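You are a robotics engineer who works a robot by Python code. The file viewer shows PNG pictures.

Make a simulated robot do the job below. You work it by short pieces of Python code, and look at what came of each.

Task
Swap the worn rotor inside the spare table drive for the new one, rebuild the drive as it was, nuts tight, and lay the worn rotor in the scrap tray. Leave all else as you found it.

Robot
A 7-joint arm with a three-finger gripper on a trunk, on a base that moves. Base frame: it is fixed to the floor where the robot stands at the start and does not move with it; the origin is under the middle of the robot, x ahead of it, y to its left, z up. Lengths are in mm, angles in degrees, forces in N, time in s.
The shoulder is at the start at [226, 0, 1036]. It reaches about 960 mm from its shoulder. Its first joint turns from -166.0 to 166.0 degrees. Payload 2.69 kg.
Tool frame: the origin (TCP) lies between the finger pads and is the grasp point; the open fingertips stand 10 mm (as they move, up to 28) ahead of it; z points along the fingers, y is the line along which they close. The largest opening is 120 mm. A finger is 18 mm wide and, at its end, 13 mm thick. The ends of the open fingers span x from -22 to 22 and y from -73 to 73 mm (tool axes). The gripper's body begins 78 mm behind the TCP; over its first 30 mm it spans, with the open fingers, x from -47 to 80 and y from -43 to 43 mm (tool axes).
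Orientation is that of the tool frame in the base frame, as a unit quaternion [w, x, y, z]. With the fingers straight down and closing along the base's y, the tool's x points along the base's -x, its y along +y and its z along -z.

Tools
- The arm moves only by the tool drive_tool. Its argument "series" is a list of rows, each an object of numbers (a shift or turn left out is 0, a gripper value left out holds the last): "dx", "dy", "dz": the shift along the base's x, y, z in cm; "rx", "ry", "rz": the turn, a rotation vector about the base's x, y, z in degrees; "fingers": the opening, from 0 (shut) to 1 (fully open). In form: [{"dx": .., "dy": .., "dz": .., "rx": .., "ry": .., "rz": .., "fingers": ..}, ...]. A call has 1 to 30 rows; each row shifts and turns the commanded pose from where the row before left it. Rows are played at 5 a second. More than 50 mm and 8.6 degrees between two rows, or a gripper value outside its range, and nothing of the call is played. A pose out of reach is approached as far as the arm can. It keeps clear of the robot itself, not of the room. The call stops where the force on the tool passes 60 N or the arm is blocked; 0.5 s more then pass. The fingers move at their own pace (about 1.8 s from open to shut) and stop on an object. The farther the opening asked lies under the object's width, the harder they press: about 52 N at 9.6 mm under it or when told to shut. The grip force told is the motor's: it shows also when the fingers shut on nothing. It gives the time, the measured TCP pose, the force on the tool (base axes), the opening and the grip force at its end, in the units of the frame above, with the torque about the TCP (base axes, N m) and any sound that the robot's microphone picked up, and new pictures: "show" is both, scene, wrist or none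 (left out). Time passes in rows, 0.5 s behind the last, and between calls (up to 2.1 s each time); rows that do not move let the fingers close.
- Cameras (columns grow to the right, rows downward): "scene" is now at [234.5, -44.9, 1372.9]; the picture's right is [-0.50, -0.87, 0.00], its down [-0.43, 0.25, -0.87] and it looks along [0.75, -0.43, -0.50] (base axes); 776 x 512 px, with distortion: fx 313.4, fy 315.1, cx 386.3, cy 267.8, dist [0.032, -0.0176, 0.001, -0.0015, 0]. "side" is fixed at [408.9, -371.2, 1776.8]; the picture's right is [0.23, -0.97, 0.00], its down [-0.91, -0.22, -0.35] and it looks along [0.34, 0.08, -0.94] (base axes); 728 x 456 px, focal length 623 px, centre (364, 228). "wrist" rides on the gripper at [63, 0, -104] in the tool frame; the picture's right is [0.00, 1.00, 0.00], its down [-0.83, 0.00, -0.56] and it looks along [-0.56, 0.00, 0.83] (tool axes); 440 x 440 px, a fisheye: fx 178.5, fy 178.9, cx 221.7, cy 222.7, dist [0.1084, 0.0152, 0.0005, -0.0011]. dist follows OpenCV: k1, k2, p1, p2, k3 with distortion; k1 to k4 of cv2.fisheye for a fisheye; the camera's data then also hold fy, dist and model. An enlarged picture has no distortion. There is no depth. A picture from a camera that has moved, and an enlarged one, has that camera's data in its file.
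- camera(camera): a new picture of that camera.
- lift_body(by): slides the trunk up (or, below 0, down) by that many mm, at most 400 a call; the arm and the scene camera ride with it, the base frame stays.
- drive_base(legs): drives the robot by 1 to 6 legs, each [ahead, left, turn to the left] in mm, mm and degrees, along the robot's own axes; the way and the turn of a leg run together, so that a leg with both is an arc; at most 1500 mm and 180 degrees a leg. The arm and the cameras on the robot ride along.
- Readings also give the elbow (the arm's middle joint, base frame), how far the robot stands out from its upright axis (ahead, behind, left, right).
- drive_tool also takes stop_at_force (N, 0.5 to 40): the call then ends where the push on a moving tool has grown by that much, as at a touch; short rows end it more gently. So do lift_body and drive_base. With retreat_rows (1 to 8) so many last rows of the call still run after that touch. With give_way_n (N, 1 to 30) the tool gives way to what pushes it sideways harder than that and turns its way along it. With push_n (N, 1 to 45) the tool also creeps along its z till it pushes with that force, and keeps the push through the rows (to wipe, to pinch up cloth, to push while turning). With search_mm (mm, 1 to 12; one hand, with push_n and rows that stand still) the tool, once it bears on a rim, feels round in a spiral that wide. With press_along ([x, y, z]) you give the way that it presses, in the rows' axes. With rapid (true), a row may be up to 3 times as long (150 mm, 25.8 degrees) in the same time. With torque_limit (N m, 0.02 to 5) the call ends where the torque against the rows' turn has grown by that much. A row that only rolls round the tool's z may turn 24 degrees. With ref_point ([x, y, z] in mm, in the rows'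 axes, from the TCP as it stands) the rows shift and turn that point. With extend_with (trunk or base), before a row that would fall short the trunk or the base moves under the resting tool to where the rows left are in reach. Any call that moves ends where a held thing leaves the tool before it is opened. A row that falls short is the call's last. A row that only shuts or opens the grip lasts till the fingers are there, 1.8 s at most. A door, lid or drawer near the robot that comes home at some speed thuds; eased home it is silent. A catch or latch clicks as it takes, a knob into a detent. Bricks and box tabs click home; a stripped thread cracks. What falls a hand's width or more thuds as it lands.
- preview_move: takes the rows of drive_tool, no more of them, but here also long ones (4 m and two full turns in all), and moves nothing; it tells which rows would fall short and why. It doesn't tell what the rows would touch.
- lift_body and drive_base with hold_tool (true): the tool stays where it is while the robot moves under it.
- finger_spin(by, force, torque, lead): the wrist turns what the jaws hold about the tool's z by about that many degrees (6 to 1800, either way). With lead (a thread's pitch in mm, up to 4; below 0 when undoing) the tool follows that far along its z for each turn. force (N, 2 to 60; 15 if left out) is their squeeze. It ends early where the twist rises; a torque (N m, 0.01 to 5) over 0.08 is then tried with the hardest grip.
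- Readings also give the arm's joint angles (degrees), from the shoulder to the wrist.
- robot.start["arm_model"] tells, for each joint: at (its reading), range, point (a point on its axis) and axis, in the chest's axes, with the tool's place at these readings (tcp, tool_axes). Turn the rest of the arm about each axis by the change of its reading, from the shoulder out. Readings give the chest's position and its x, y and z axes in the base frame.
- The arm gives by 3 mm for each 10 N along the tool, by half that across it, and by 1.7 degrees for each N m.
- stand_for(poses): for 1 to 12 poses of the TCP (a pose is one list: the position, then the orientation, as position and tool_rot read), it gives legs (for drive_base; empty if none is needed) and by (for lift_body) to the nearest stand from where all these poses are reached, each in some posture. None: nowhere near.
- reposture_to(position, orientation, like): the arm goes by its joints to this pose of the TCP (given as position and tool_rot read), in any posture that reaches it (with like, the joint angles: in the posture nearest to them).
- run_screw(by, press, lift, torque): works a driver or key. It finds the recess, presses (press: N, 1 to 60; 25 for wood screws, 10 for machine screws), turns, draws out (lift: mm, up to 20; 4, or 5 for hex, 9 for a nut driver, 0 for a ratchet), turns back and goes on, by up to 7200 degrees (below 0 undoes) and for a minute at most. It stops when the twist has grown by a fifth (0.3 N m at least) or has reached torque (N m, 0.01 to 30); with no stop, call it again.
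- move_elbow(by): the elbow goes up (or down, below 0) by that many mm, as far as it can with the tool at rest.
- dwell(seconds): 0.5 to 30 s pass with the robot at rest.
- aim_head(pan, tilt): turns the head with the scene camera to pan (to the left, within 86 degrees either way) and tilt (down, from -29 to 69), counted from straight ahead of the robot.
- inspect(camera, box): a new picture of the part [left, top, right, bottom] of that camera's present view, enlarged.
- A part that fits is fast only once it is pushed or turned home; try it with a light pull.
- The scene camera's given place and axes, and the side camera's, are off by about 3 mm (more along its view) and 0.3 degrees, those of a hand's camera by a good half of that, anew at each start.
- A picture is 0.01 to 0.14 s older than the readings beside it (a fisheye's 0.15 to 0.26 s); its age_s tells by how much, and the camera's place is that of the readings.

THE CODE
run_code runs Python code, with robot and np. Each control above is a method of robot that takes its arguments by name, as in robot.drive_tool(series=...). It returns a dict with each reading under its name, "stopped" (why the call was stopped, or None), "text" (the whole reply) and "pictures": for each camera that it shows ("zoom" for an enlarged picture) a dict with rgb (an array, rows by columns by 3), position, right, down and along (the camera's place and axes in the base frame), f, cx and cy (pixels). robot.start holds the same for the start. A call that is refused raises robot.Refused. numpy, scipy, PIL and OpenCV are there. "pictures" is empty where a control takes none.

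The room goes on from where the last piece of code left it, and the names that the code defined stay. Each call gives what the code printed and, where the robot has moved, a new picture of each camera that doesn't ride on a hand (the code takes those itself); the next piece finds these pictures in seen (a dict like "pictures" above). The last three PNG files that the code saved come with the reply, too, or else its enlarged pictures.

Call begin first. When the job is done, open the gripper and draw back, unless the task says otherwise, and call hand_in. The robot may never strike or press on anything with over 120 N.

Request:
begin()

```text
The code runs in /workdir/runs/start0.
time: 0.0
position: [453.4, -365.0, 1055.0]
tool_rot: [0.0, 0.0, 1.0, -0.001]
contact_force: [0.7, -0.3, -0.2]
wrist_torque: [-0.01, 0.02, -0.01]
grip_width: 119.8
grasp_force: 0.1
joint angles: [1.4, 109.8, 66.0, 103.6, 64.0, 107.0, 66.8]
elbow: [559.8, -40.6, 1168.5]
trunk travel left (down, up): [-613.0, 0.0]
robot x, y, heading: [-0.4, -2.0, -0.3]
stands out: [631.0, 306.0, 306.0, 447.0]
chest position: [126.9, -0.6, 1036.4]
chest axes: [[1.0, 0.0, 0.0], [0.0, 1.0, 0.0], [0.0, 0.0, 1.0]]
head pan, tilt: [-29.8, 29.9]
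at 0 s; pictures: scene, side
```

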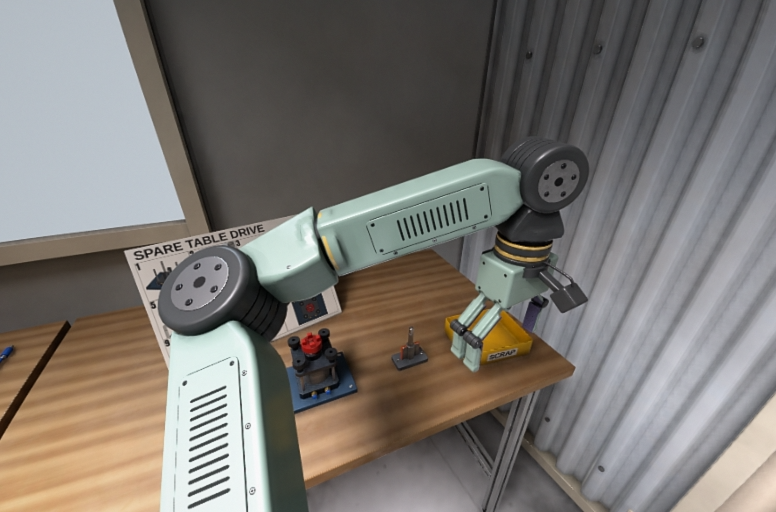

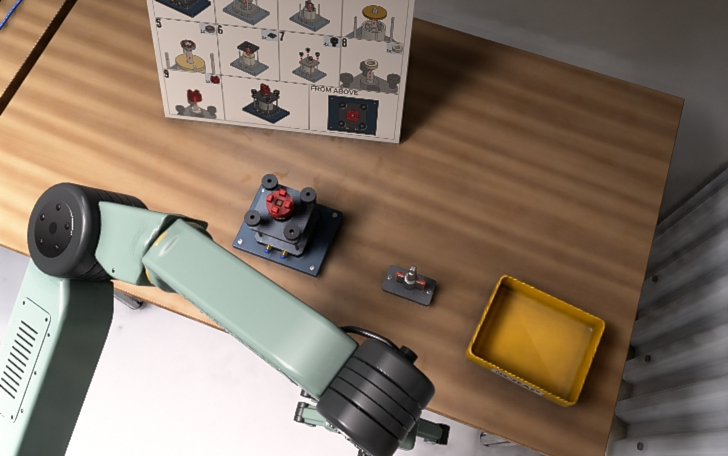

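```python
print(robot.start.keys())
print(robot.start['arm_model'])
from PIL import Image
def save(p,name):
    Image.fromarray(p['rgb']).save(name)
r=robot.inspect(camera='side',box=[140,0,420,150]); save(r['pictures']['zoom'],'a.png'); print(r['text'])
r=robot.inspect(camera='side',box=[220,160,360,290]); save(r['pictures']['zoom'],'b.png')
r=robot.inspect(camera='scene',box=[270,310,370,410]); save(r['pictures']['zoom'],'c.png')
print({k:v for k,v in r['pictures']['zoom'].items() if k!='rgb'}, r['pictures']['zoom']['rgb'].shape)
```

```text
dict_keys(['stopped', 'text', 'time', 'position', 'tool_rot', 'contact_force', 'wrist_torque', 'grip_width', 'grasp_force', 'joint angles', 'elbow', 'trunk travel left (down, up)', 'robot x, y, heading', 'stands out', 'chest position', 'chest axes', 'head pan, tilt', 'pictures', 'arm_model'])
{'at': [1.41, 109.78, 66.04, 103.64, 64.03, 106.96, 66.77], 'range': [[-164.0, 164.0], [-66.0, 124.0], [-147.0, 147.0], [2.0, 147.0], [-164.0, 164.0], [-115.0, 115.0], [-172.0, 172.0]], 'point': [[100.0, 0.0, 100.0], [100.0, 0.0, 0.0], [201.6, -2.5, 36.5], [433.0, -40.5, 135.3], [420.5, -150.1, 183.7], [328.1, -365.3, 255.0], [328.1, -365.3, 185.0]], 'axis': [[0.0, 0.0, -1.0], [-0.0246, -0.9997, 0.0], [0.9407, -0.0232, 0.3384], [0.2991, -0.4136, -0.8599], [-0.3773, -0.879, 0.2915], [0.9189, -0.3944, 0.0001], [0.0001, 0.0001, -1.0]], 'slides': [False, False, False, False, False, False, False], 'tcp': [328.1, -365.3, 19.6], 'tool_axes': [[-1.0, 0.0, -0.0001], [0.0, 1.0, 0.0001], [0.0001, 0.0001, -1.0]]}
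2.60 times; it has an f, cx and cy of its own
{'position': array([ 234.5,  -44.9, 1372.9]), 'right': array([-0.4966, -0.868 ,  0.    ]), 'down': array([-0.4331,  0.2478, -0.8666]), 'along': array([ 0.7522, -0.4303, -0.499 ]), 'f': 1628.2, 'cx': 729.8, 'cy': -216.5, 'age_s': 0.096} (513, 776, 3)
at 0 s; pictures: a.png, b.png, c.png
```

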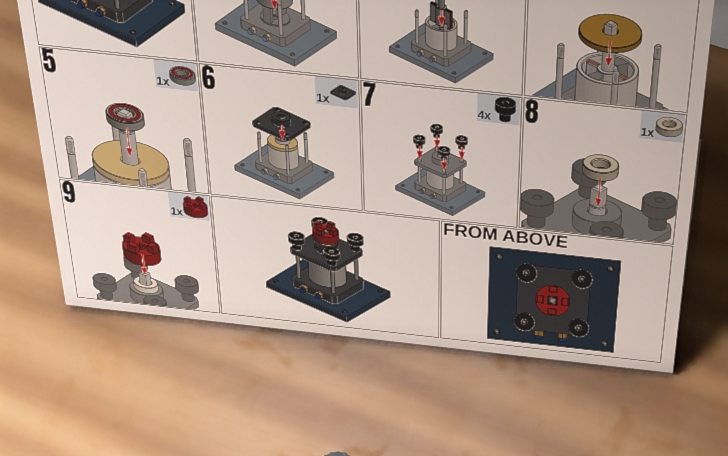

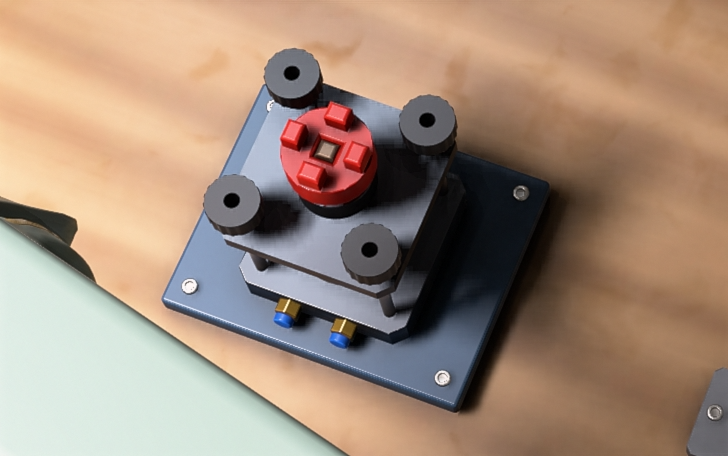

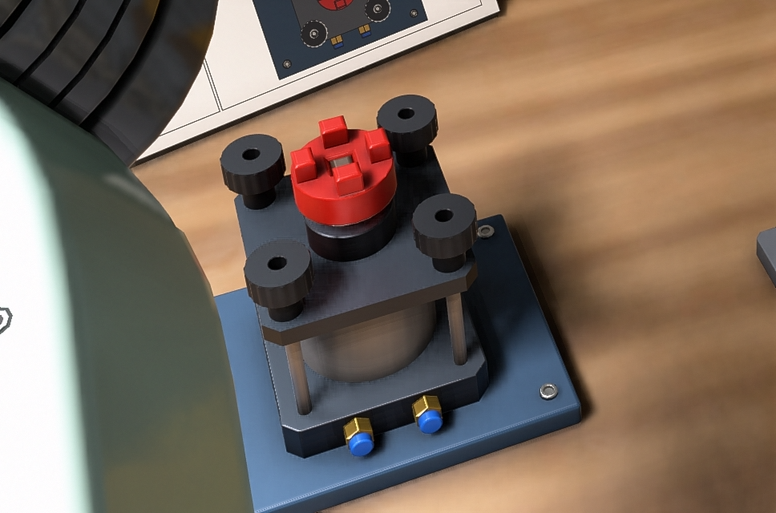

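```python
r=robot.inspect(camera='side',box=[370,250,450,320]); save(r['pictures']['zoom'],'a.png'); print(r['text'])
r=robot.inspect(camera='scene',box=[380,318,440,378]); save(r['pictures']['zoom'],'b.png')
r=robot.inspect(camera='side',box=[280,0,420,88]); save(r['pictures']['zoom'],'c.png')
```

```text
6.51 times; it has an f, cx and cy of its own
at 0 s; pictures: a.png, b.png, c.png
```

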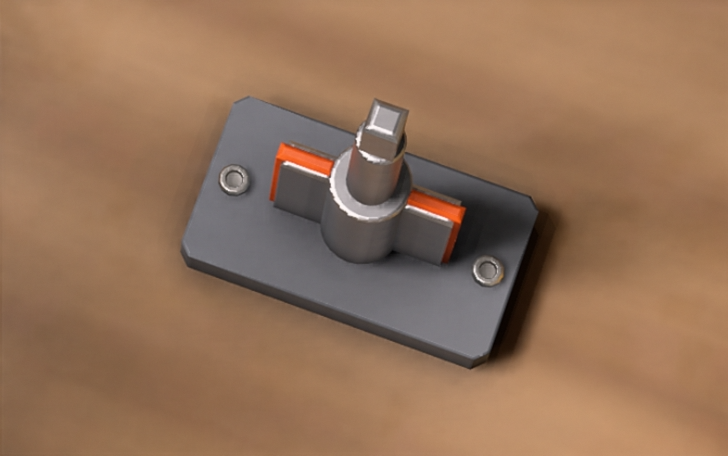

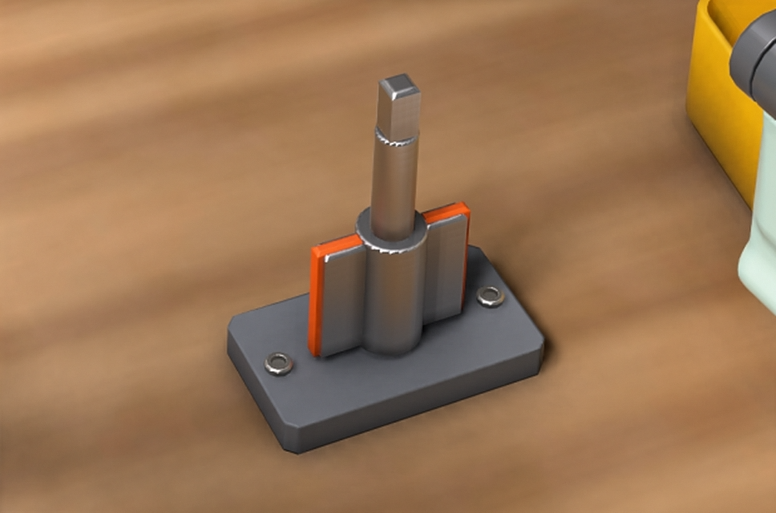

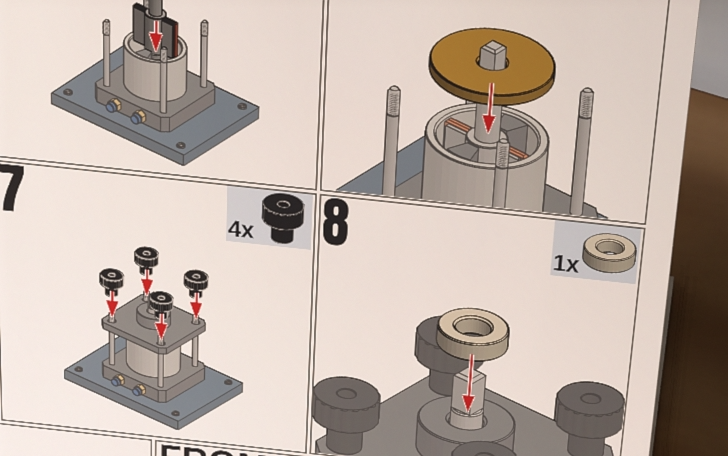

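```python
import cv2
from scipy.spatial.transform import Rotation as Rot
np.set_printoptions(precision=2,suppress=True,linewidth=160)
def meta(p): return {k:v for k,v in p.items() if k!='rgb'}
def ray(p,u,v):
    fx=p['f']; fy=p.get('fy',fx)
    if 'dist' in p and p['dist'] is not None:
        K=np.array([[fx,0,p['cx']],[0,fy,p['cy']],[0,0,1.]])
        pt=np.array([[[u,v]]],float)
        if 'fish' in str(p.get('model','')):
            x,y=cv2.fisheye.undistortPoints(pt,K,np.array(p['dist'],float))[0,0]
        else:
            x,y=cv2.undistortPoints(pt,K,np.array(p['dist'],float))[0,0]
    else:
        x=(u-p['cx'])/fx; y=(v-p['cy'])/fy
    d=x*np.array(p['right'])+y*np.array(p['down'])+np.array(p['along'])
    return np.array(p['position'],float), d/np.linalg.norm(d)
def proj(p,X):
    X=np.atleast_2d(np.array(X,float))-np.array(p['position'])
    c=np.stack([X@np.array(p['right']),X@np.array(p['down']),X@np.array(p['along'])],1)
    fx=p['f']; fy=p.get('fy',fx)
    K=np.array([[fx,0,p['cx']],[0,fy,p['cy']],[0,0,1.]])
    if 'dist' in p and p['dist'] is not None:
        if 'fish' in str(p.get('model','')):
            return cv2.fisheye.projectPoints(c[:,None,:],np.zeros(3),np.zeros(3),K,np.array(p['dist'],float))[0][:,0]
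        return cv2.projectPoints(c,np.zeros(3),np.zeros(3),K,np.array(p['dist'],float))[0][:,0]
    return np.stack([c[:,0]/c[:,2]*fx+p['cx'],c[:,1]/c[:,2]*fy+p['cy']],1)
def tri(*obs):
    A=np.zeros((3,3));b=np.zeros(3);rs=[]
    for p,u,v in obs:
        o,d=ray(p,u,v);M=np.eye(3)-np.outer(d,d);A+=M;b+=M@o;rs.append((o,M))
    X=np.linalg.solve(A,b)
    return X,[round(float(np.linalg.norm(M@(X-o))),2) for o,M in rs]
def onz(p,u,v,z):
    o,d=ray(p,u,v); return o+d*(z-o[2])/d[2]
def zoom(cam,box,name=None):
    p=robot.inspect(camera=cam,box=[float(b) for b in box])['pictures']['zoom']
    if name: save(p,name)
    return p
for k,p in robot.start['pictures'].items(): print(k,meta(p))
sA=zoom('side',[370,250,450,320]); cA=zoom('scene',[380,318,440,378])
sB=zoom('side',[220,160,360,290]); cB=zoom('scene',[270,310,370,410])
print('rotor top',tri((sA,386,116),(cA,398,82)))
print('stand screw L',tri((sA,234,179),(cA,278,363)))
print('stand screw R',tri((sA,488,269),(cA,490,296)))
print('nuts')
for a,b in [((292,73),(251,154)),((427,120),(407,114)),((232,201),(277,263)),((369,250),(443,215)),((443,378),(548,391)),((521,192),(486,231))]:
    print(tri((sB,*a),(cB,*b)))
```

```text
scene {'position': array([ 234.5,  -44.9, 1372.9]), 'right': array([-0.5 , -0.87,  0.  ]), 'down': array([-0.43,  0.25, -0.87]), 'along': array([ 0.75, -0.43, -0.5 ]), 'f': 313.4, 'cx': 386.3, 'cy': 267.8, 'fy': 315.1, 'dist': array([ 0.03, -0.02,  0.  , -0.  ,  0.  ]), 'model': 'radial', 'age_s': 0.096}
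wrist {'position': array([ 391.2, -366.4, 1160.8]), 'right': array([-0.,  1.,  0.]), 'down': array([0.83, 0.  , 0.56]), 'along': array([ 0.56,  0.  , -0.83]), 'f': 178.5, 'cx': 221.7, 'cy': 222.7, 'fy': 178.9, 'dist': array([ 0.11,  0.02,  0.  , -0.  ]), 'model': 'fisheye', 'age_s': 0.227}
side {'position': array([ 408.9, -371.2, 1776.8]), 'right': array([ 0.23, -0.97,  0.  ]), 'down': array([-0.91, -0.22, -0.35]), 'along': array([ 0.34,  0.08, -0.94]), 'f': 623.2, 'cx': 364.0, 'cy': 228.0, 'age_s': 0.08}
rotor top (array([ 693.88, -377.53,  887.45]), [2.81, 2.81])
stand screw L (array([ 698.33, -344.47,  795.28]), [3.04, 3.04])
stand screw R (array([ 690.12, -411.38,  795.21]), [2.7, 2.7])
nuts
(array([ 777.8 , -129.06,  896.5 ]), [4.16, 4.16])
(array([ 769.51, -193.97,  896.51]), [3.57, 3.57])
(array([ 713.24, -121.1 ,  895.94]), [4.05, 4.05])
(array([ 704.92, -185.71,  896.64]), [3.72, 3.72])
(array([ 685.02, -216.28,  795.58]), [3.53, 3.53])
(array([ 783.98, -228.59,  797.03]), [3.58, 3.58])
at 0 s; pictures: 009_zoom.png, 010_zoom.png, 011_zoom.png
```

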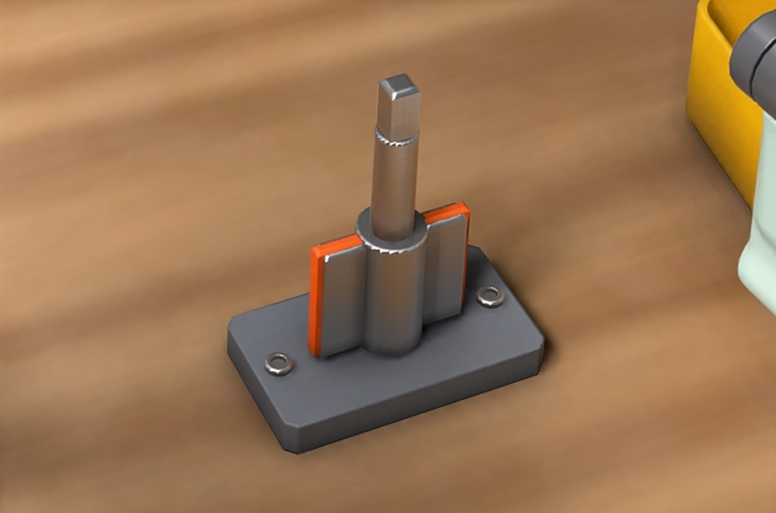

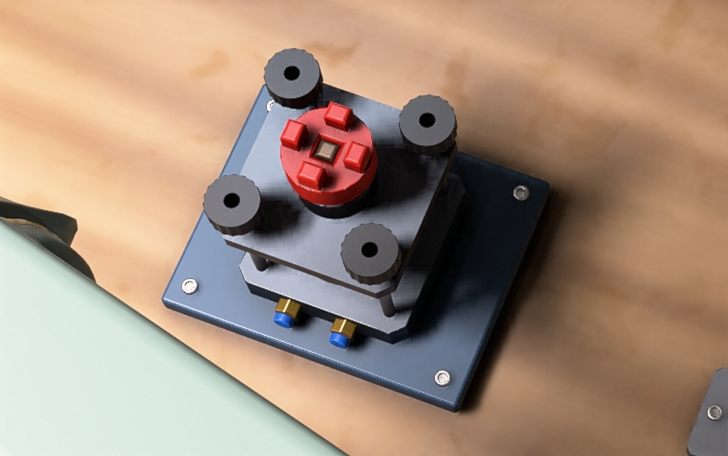

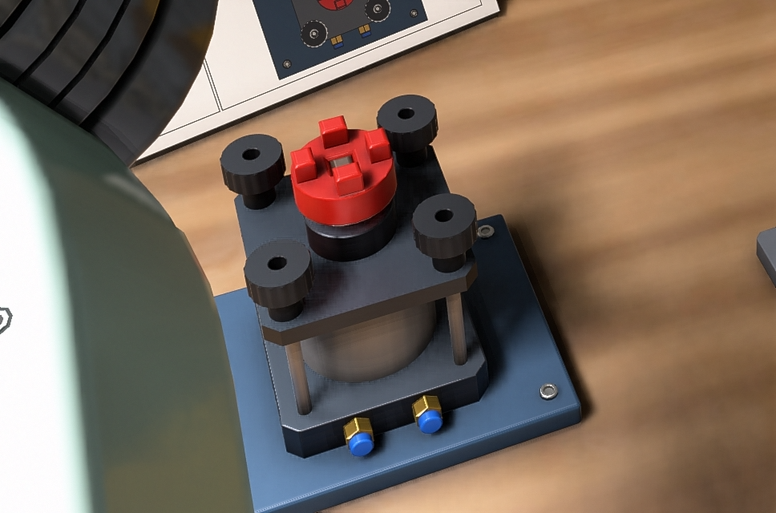

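```python
r=robot.camera(camera='wrist'); save(r['pictures']['wrist'],'a.png'); print(r['text']); print(meta(r['pictures']['wrist']))
print(robot.preview_move(series=[dict(dx=28.8,dy=20.8,dz=-10)])['text'])
print(robot.preview_move(series=[dict(dx=28.8,dy=20.8,dz=-25)])['text'])
print(robot.preview_move(series=[dict(dx=38.8,dy=20.8,dz=-5)])['text'])
print(robot.preview_move(series=[dict(dx=24,dy=-1.2,dz=-10)])['text'])
print(robot.preview_move(series=[dict(dx=20,dy=-20,dz=-15)])['text'])
s=robot.start['pictures']['side']
for uv in [(503,277),(604,322),(573,405),(468,355)]: print(onz(s,*uv,830))
for uv in [(165,116),(400,142),(683,99),(610,455),(440,415),(100,285)]: print(onz(s,*uv,785))
```

```text
taken
{'position': array([ 391.2, -366.4, 1160.8]), 'right': array([-0.,  1.,  0.]), 'down': array([0.83, 0.  , 0.56]), 'along': array([ 0.56,  0.  , -0.83]), 'f': 178.5, 'cx': 221.7, 'cy': 222.7, 'fy': 178.9, 'dist': array([ 0.11,  0.02,  0.  , -0.  ]), 'model': 'fisheye', 'age_s': 0.227}
every row is in reach
every row is in reach
every row is in reach
every row is in reach
every row is in reach
[ 727.92 -520.54  830.  ]
[ 692.77 -682.65  830.  ]
[ 558.56 -650.67  830.  ]
[ 594.64 -488.16  830.  ]
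[902.36 119.98 785.  ]
[ 949.56 -308.71  785.  ]
[1158.3  -797.91  785.  ]
[ 506.31 -726.19  785.  ]
[ 503.77 -467.99  785.  ]
[575.78 114.94 785.  ]
at 0 s; pictures: scene, side, a.png
```

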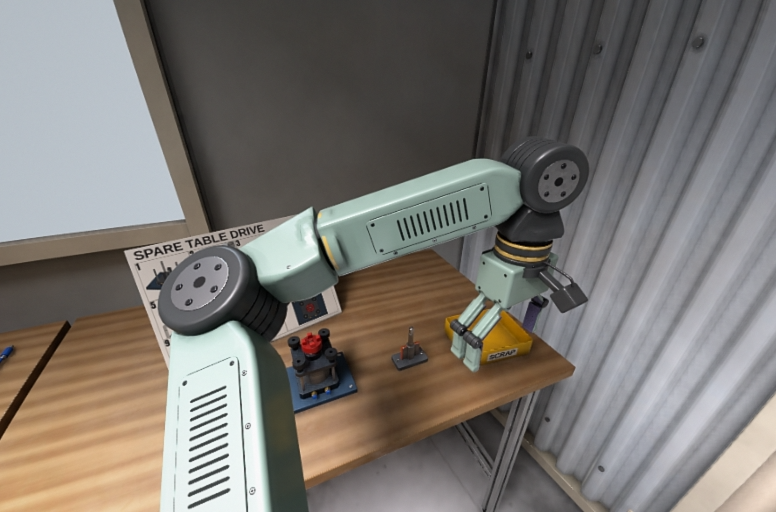

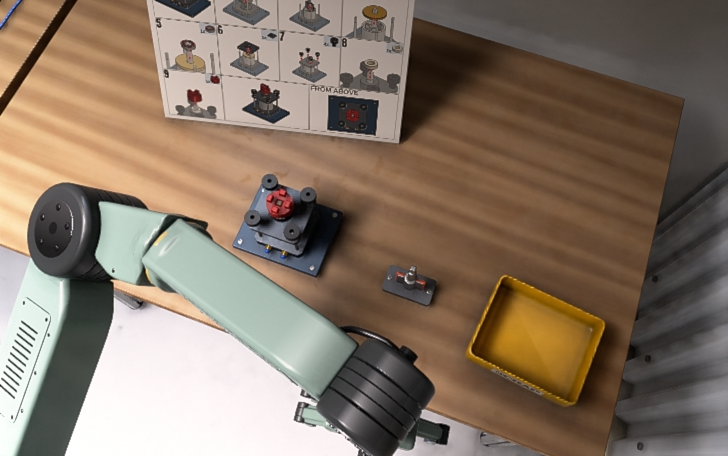

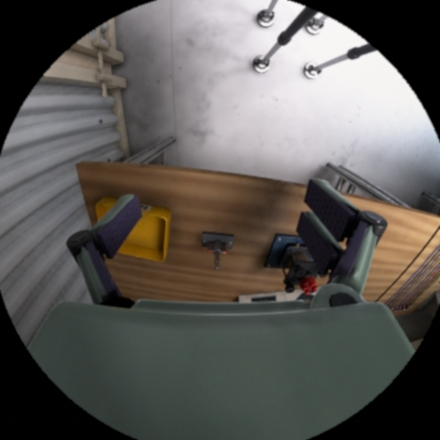

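```python
def q2R(q): return Rot.from_quat([q[1],q[2],q[3],q[0]])
def R2q(R):
    q=R.as_quat(); return [float(q[3]),float(q[0]),float(q[1]),float(q[2])]
R0=Rot.from_matrix(np.array([[-1,0,0],[0,1,0],[0,0,-1.]]).T)
def Ryaw(a): return Rot.from_euler('z',a,degrees=True)*R0
def yaw_of(R):
    x=-R.as_matrix()[:,0]; return float(np.degrees(np.arctan2(x[1],x[0])))
def brief(r):
    R=q2R(r['tool_rot']); z=R.as_matrix()[:,2]
    print('t=%.0f'%r['time'],'p',np.array(r['position']),'yaw %.1f'%yaw_of(R),'tilt',np.degrees(z[:2]),'F',np.array(r['contact_force']),'T',np.array(r['wrist_torque']),'w',r['grip_width'],'gf',r['grasp_force'],'STOP:'+str(r['stopped']) if r['stopped'] else '', 'SOUND:'+str(r['sound']) if 'sound' in r else '')
zoom('scene',[440,250,560,380],'a.png')
zoom('wrist',[280,160,400,300],'b.png')
print(robot.start['tool_rot'],type(robot.start['tool_rot']))
r=robot.dwell(seconds=0.5); print(r['text']); print(r['tool_rot'],r['position'])
```

```text
[0.0, 0.0, 1.0, -0.001] <class 'list'>
time: 0.5
position: [453.5, -364.9, 1055.0]
tool_rot: [0.0, 0.0, 1.0, -0.001]
contact_force: [-0.1, 0.4, -0.1]
mean force: [-0.28, -0.03, -0.22]
wrist_torque: [0.0, 0.0, 0.0]
grip_width: 119.8
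grasp_force: 0.0
joint angles: [1.4, 109.8, 66.0, 103.7, 64.0, 107.0, 66.8]
elbow: [559.2, -42.3, 1173.0]
trunk travel left (down, up): [-613.0, 0.0]
robot x, y, heading: [-0.4, -2.0, -0.3]
stands out: [631.0, 306.0, 306.0, 447.0]
chest position: [126.9, -0.6, 1036.4]
chest axes: [[1.0, 0.0, 0.0], [0.0, 1.0, 0.0], [0.0, 0.0, 1.0]]
head pan, tilt: [-29.8, 29.9]
[0.0, 0.0, 1.0, -0.001] [453.5, -364.9, 1055.0]
at 1 s; pictures: scene, side, a.png, b.png
```

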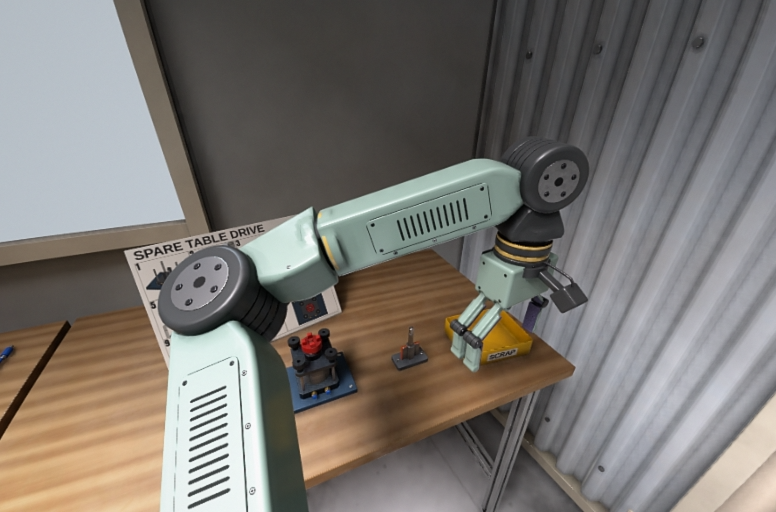

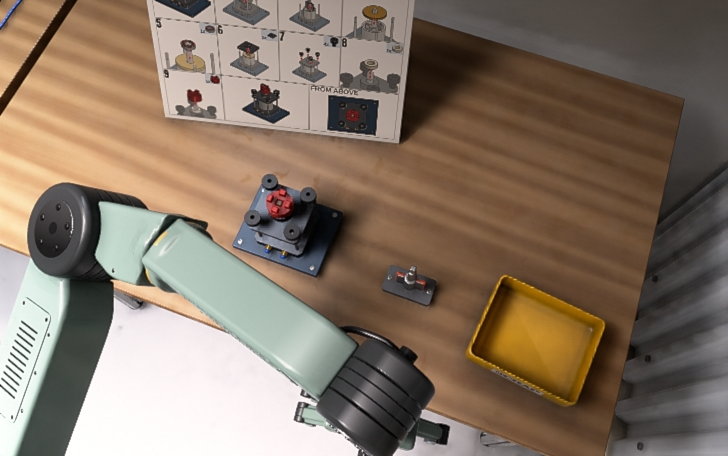

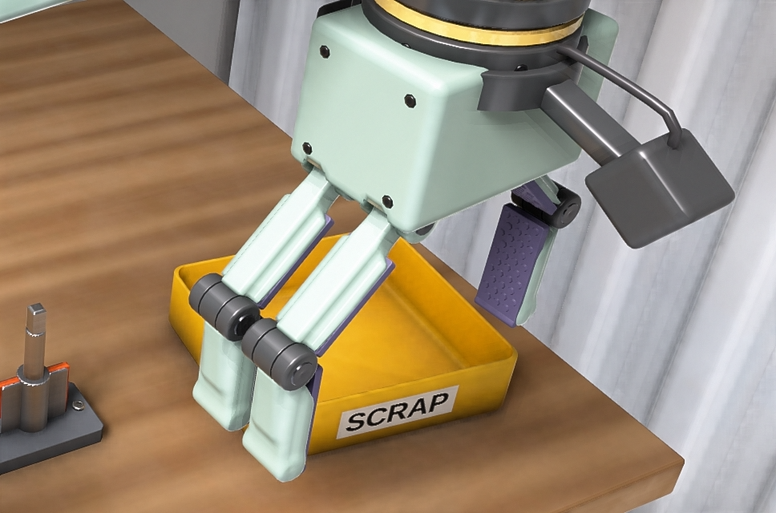

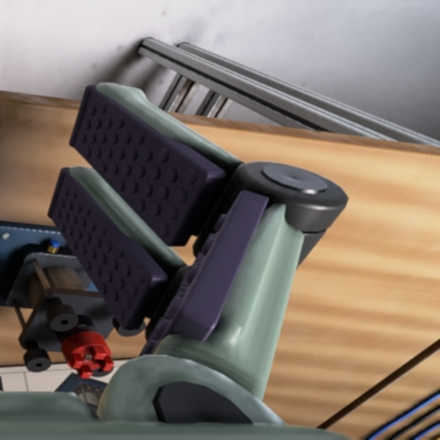

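```python
r=robot.move_elbow(by=-120); brief(r); print(r['elbow'],r['joint angles'])
r=robot.aim_head(pan=-8,tilt=32); brief(r)
```

```text
t=1 p [ 453.4 -365.  1055.3] yaw -0.0 tilt [ 0.   -0.23] F [-0.4 -0.6  0. ] T [-0.05 -0.02 -0.02] w 119.8 gf 0.0  
[570.5, -62.1, 1123.7] [5.5, 102.2, 60.1, 103.4, 69.4, 115.1, 63.2]
t=3 p [ 453.5 -364.9 1055. ] yaw -0.0 tilt [ 0.   -0.11] F [ 0.6  0.2 -0.6] T [ 0.   -0.01  0.  ] w 119.8 gf 0.0
at 3 s; pictures: scene, side
```

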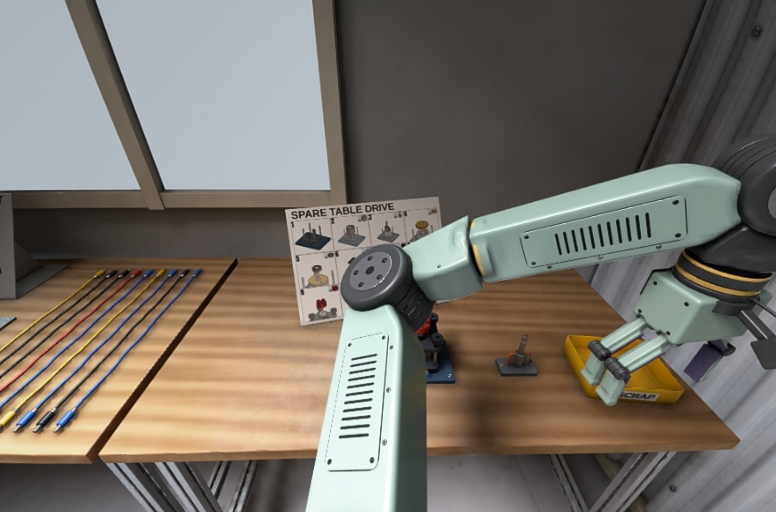

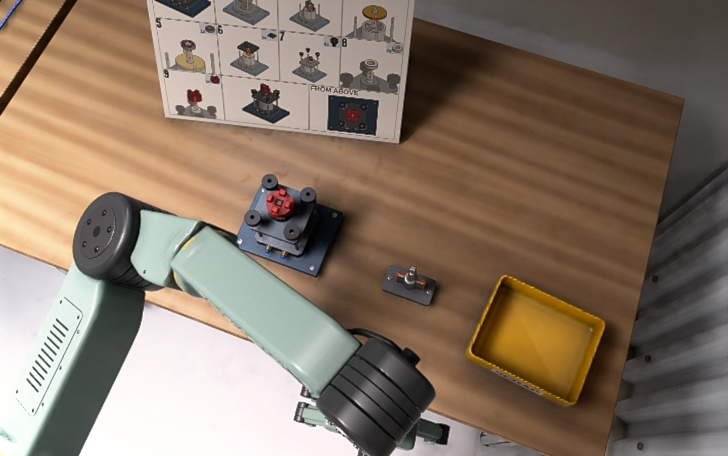

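```python
zoom('scene',[282,194,446,262],'a.png')
zoom('scene',[288,212,370,256],'b.png')
zoom('scene',[362,204,444,250],'c.png')
```

```text
at 3 s; pictures: a.png, b.png, c.png
```

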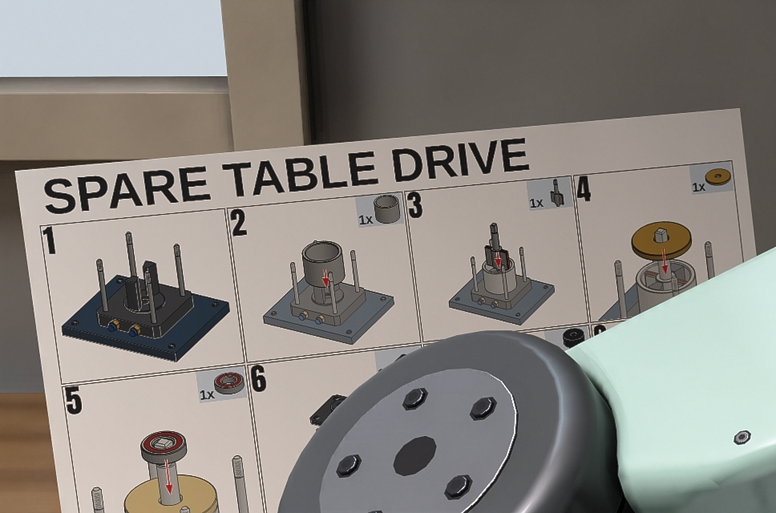

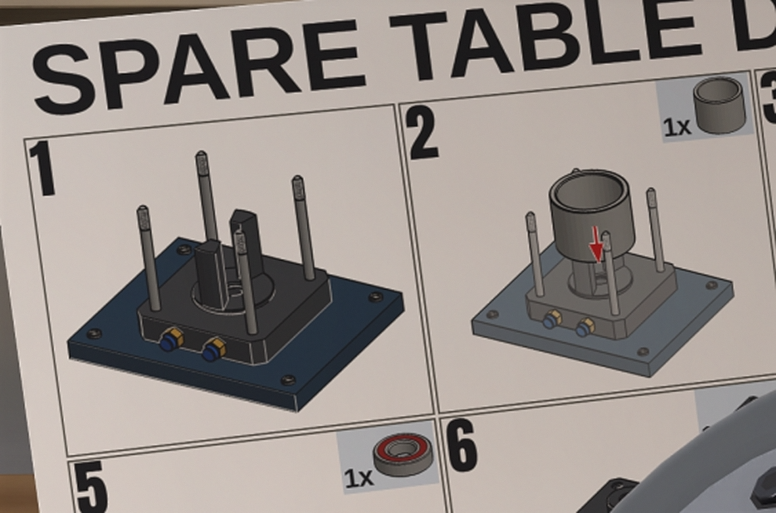

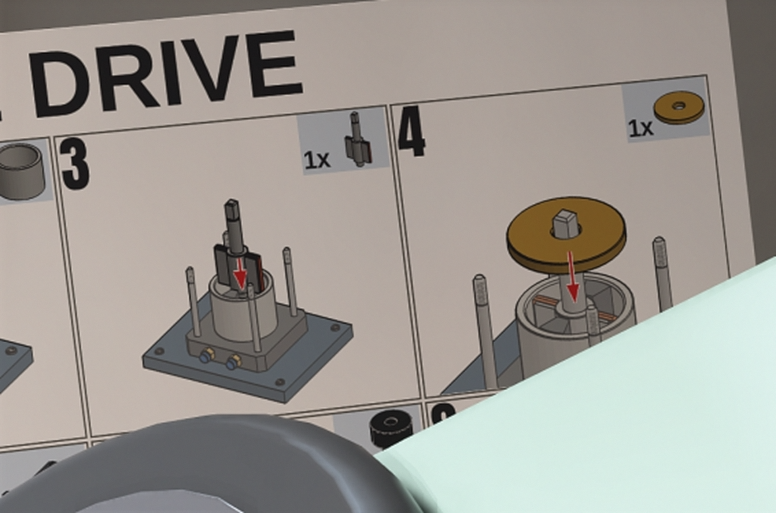

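```python
zoom('side',[150,15,280,80],'a.png')
zoom('side',[160,65,310,135],'b.png')
zoom('side',[305,80,405,142],'c.png')
```

```text
at 3 s; pictures: a.png, b.png, c.png
```

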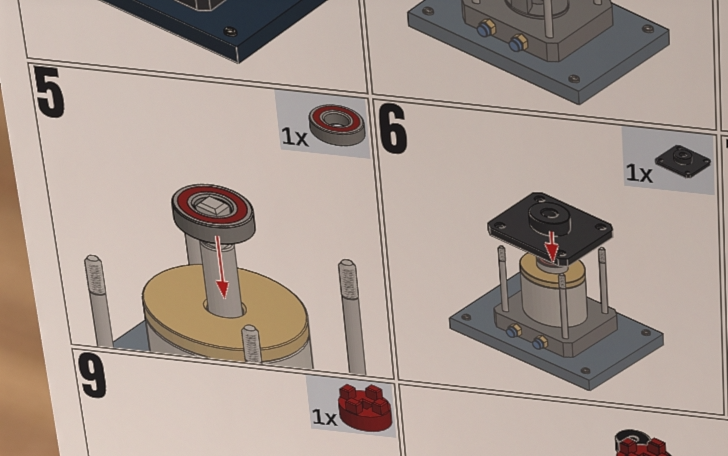

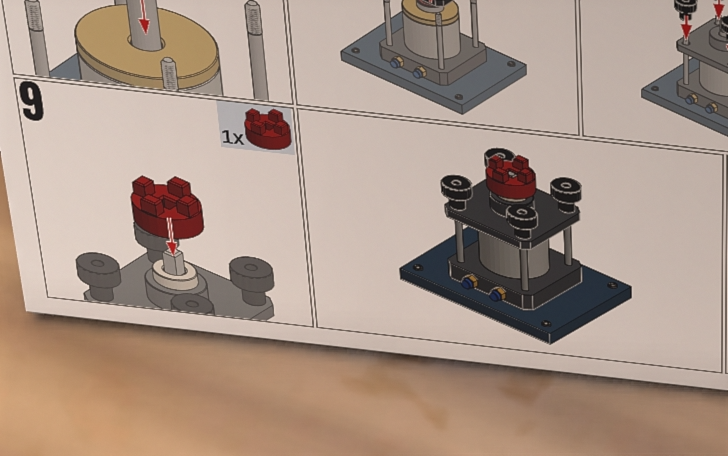

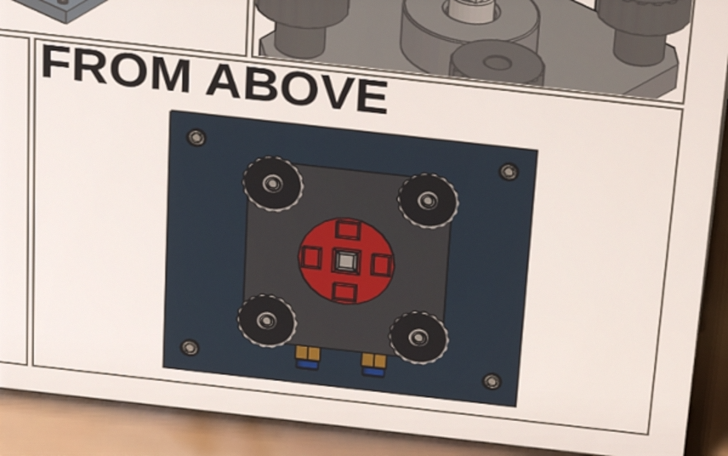

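```python
S={}
def upd(r):
    if 'position' in r:
        S['r']=r; S['p']=np.array(r['position'],float); S['R']=q2R(r['tool_rot'])
    return r
def rows_to(p0,R0_,p1,R1,step=25,astep=7,fingers=None):
    d=np.array(p1,float)-p0; rv=(R1*R0_.inv()).as_rotvec(degrees=True)
    n=int(max(1,np.ceil(np.linalg.norm(d)/step),np.ceil(np.linalg.norm(rv)/astep)))
    rows=[]
    for i in range(n):
        row=dict(dx=d[0]/n/10,dy=d[1]/n/10,dz=d[2]/n/10,rx=rv[0]/n,ry=rv[1]/n,rz=rv[2]/n)
        if fingers is not None: row['fingers']=fingers
        rows.append({k:float(v) for k,v in row.items()})
    return rows
def drive(rows,quiet=False,**kw):
    r=None
    for i in range(0,len(rows),30):
        r=upd(robot.drive_tool(series=rows[i:i+30],**kw))
        if r['stopped']: break
    if not quiet or r['stopped']: brief(r)
    return r
def go(p=None,yaw=None,R=None,step=25,astep=7,fingers=None,fix=0,quiet=False,**kw):
    p=S['p'].copy() if p is None else np.array(p,float)
    if R is None: R=S['R'] if yaw is None else Ryaw(yaw)
    r=drive(rows_to(S['p'],S['R'],p,R,step,astep,fingers),quiet=True,**kw)
    for i in range(fix):
        if r['stopped']: break
        if np.linalg.norm(S['p']-p)<0.25 and (R*S['R'].inv()).magnitude()<np.radians(0.2): break
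        r=drive(rows_to(S['p'],S['R'],p,R,step,astep),quiet=True)
    if not quiet and not r['stopped']: brief(r)
    return r
def wrist(name=None):
    p=robot.camera(camera='wrist')['pictures']['wrist']
    if name: save(p,name)
    return p
r=upd(robot.move_elbow(by=80)); print(r['elbow'],r['joint angles'])
r=go([700,-160,1020],yaw=-7); print(r['elbow'],r['joint angles'],r['chest position'])
r=go([741,-158,960],yaw=-7,fix=2); print(r['elbow'],r['joint angles'],r['chest position'])
w=wrist('a.png'); print(meta(w))
z=zoom('wrist',[140,90,300,250],'b.png'); print(meta(z))
```

```text
[546.0, -26.6, 1202.4] [-0.9, 115.3, 69.8, 103.6, 60.1, 101.9, 69.6]
t=7 p [ 701.4 -159.9 1020. ] yaw -7.2 tilt [-0.46  0.03] F [ 0.5 -0.5  0.4] T [ 0.02 -0.02  0.02] w 119.8 gf 0.0  
[535.0, 146.0, 1153.7] [-30.8, 107.6, 73.8, 92.5, 70.7, 104.7, 120.4] [125.9, 0.6, 1036.9]
t=9 p [ 740.4 -157.6  958.7] yaw -7.1 tilt [-0.09  0.35] F [ 0.  -0.5  0.7] T [-0.02 -0.04  0.01] w 119.8 gf 0.0  
[547.4, 141.8, 1125.8] [-29.0, 102.9, 79.7, 89.4, 77.0, 100.4, 124.5] [126.1, 0.6, 1036.9]
{'position': array([ 678.3, -150.9, 1062.9]), 'right': array([0.12, 0.99, 0.  ]), 'down': array([ 0.83, -0.1 ,  0.56]), 'along': array([ 0.55, -0.06, -0.83]), 'f': 178.5, 'cx': 221.7, 'cy': 222.7, 'fy': 178.9, 'dist': array([ 0.11,  0.02,  0.  , -0.  ]), 'model': 'fisheye', 'age_s': 0.242}
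{'position': array([ 678.3, -150.9, 1062.9]), 'right': array([0.12, 0.99, 0.  ]), 'down': array([ 0.83, -0.1 ,  0.56]), 'along': array([ 0.55, -0.06, -0.83]), 'f': 408.9, 'cx': 225.1, 'cy': 369.4, 'age_s': 0.242}
at 9 s; pictures: scene, side, a.png, b.png
```

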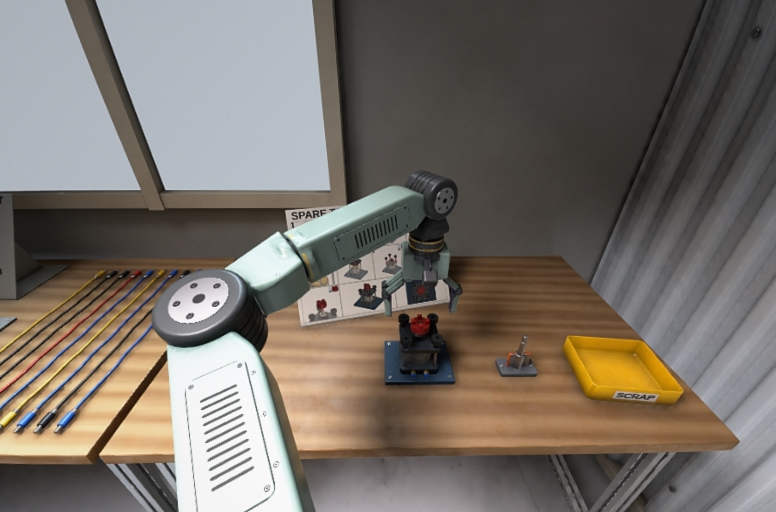

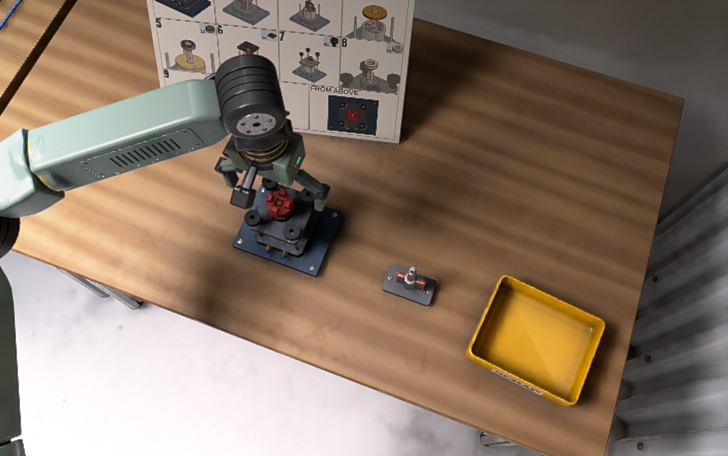

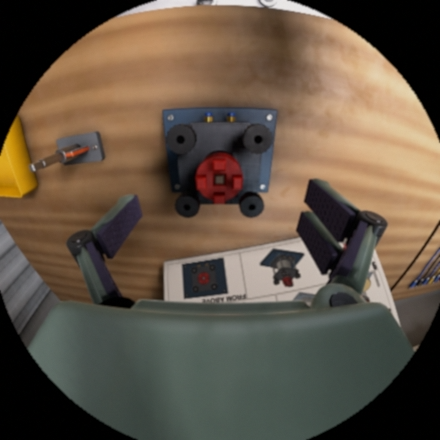

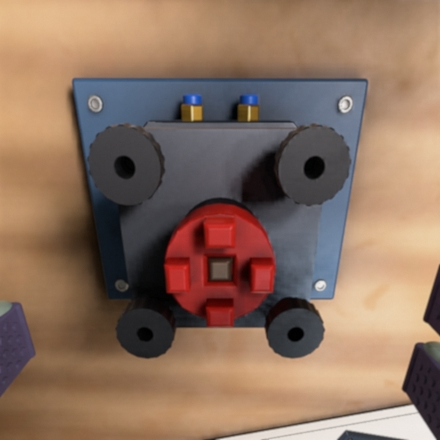

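```python
for i in range(2): r=drive([dict(dx=0)])
r=drive([dict(dx=0.05)]); r=drive([dict(dx=0.05)]); r=drive([dict(dx=-0.1)]); r=drive([dict(dz=0.1)]); r=drive([dict(dz=-0.1)]);r=drive([dict(dy=0.1)]); r=drive([dict(dy=-0.1)])
r=upd(robot.dwell(seconds=1)); brief(r)
views=[]
def shot(box=[140,90,300,250]):
    r=upd(robot.dwell(seconds=0.5))
    p=zoom('wrist',box); p['tp']=S['p'].copy(); p['tR']=S['R']; p['q']=r['joint angles']
    return p
views.append(shot())
for yw in [-45,38,83,128,173]:
    r=go([741,-158,960],yaw=yw); print(r['joint angles'])
    views.append(shot())
def mosaic(ims,cols=3):
    ims=[i['rgb'] if isinstance(i,dict) else i for i in ims]
    h=max(i.shape[0] for i in ims); w=max(i.shape[1] for i in ims)
    rows=-(-len(ims)//cols); M=np.zeros((h*rows,w*cols,3),np.uint8)
    for k,i in enumerate(ims): M[k//cols*h:k//cols*h+i.shape[0],k%cols*w:k%cols*w+i.shape[1]]=i
    return M
Image.fromarray(mosaic(views)).save('a.png')
```

```text
t=9 p [ 740.5 -157.5  958.7] yaw -7.1 tilt [0.01 0.23] F [ 0.2 -0.5 -0.7] T [ 0.    0.02 -0.01] w 119.8 gf 0.1  
t=9 p [ 740.5 -157.5  958.7] yaw -7.1 tilt [0.01 0.23] F [ 0.9 -0.1 -0.4] T [-0.01  0.03  0.  ] w 119.8 gf 0.1  
t=10 p [ 740.5 -157.5  958.6] yaw -7.1 tilt [0.01 0.23] F [ 0.   0.3 -0.1] T [ 0.   -0.01  0.01] w 119.8 gf 0.1  
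t=10 p [ 740.5 -157.5  958.7] yaw -7.1 tilt [-0.1   0.24] F [ 0.  -0.1  0.5] T [-0.01  0.02 -0.01] w 119.8 gf 0.1  
t=10 p [ 740.5 -157.5  958.7] yaw -7.1 tilt [0.01 0.23] F [-0.1 -0.6 -0.6] T [-0.01  0.01  0.02] w 119.8 gf 0.0  
t=11 p [ 739.5 -156.1  958.9] yaw -7.1 tilt [0.01 0.23] F [ 0.1  1.1 -0.6] T [ 0.01  0.   -0.04] w 119.8 gf 0.1  
t=11 p [ 740.8 -157.9  958.8] yaw -7.1 tilt [-0.1   0.24] F [ 0.  -0.2 -0.5] T [ 0.    0.01 -0.03] w 119.8 gf 0.0  
t=12 p [ 739.5 -157.   959.3] yaw -7.1 tilt [0.01 0.23] F [0.1 0.2 0.7] T [-0.02  0.02 -0.03] w 119.8 gf 0.0  
t=12 p [ 739.3 -157.4  959.3] yaw -7.1 tilt [-0.1   0.24] F [ 0.5 -0.3  0.1] T [0.   0.02 0.01] w 119.8 gf 0.0  
t=13 p [ 739.3 -157.3  959.4] yaw -7.1 tilt [0.01 0.23] F [ 0.4  0.4 -0.4] T [ 0.    0.01 -0.03] w 119.8 gf 0.0  
t=15 p [ 741.7 -160.5  960. ] yaw -45.0 tilt [0.04 0.11] F [-0.8  0.1  0.4] T [ 0.01 -0.01 -0.04] w 119.8 gf 0.1  
[-28.5, 101.0, 77.6, 89.2, 79.0, 102.4, 162.0]
t=18 p [ 740.5 -155.5  958.6] yaw 37.8 tilt [0.07 0.15] F [-0.4 -0.8  0.1] T [-0.05  0.   -0.01] w 119.8 gf 0.0  
[-29.8, 105.8, 82.4, 89.6, 74.2, 97.5, 80.4]
t=21 p [ 741.9 -159.4  961.3] yaw 83.4 tilt [0.09 0.08] F [-0.1  0.1 -0.3] T [0.   0.04 0.03] w 119.8 gf 0.0  
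[-29.9, 110.3, 86.5, 89.2, 69.8, 93.5, 36.1]
t=23 p [ 740.4 -157.3  959.1] yaw 127.8 tilt [ 0. -0.] F [-0.9 -0.5  0.2] T [ 0.02 -0.02 -0.02] w 119.8 gf 0.1  
[-30.2, 111.4, 87.9, 89.5, 68.7, 92.3, -8.0]
t=25 p [ 740.5 -157.8  960.4] yaw 173.5 tilt [ 0. -0.] F [-0.4  0.7  0.4] T [-0.02  0.02  0.01] w 119.8 gf 0.0  
[-30.1, 111.0, 87.4, 89.3, 69.0, 92.7, -53.7]
at 26 s; pictures: scene, side, a.png
```

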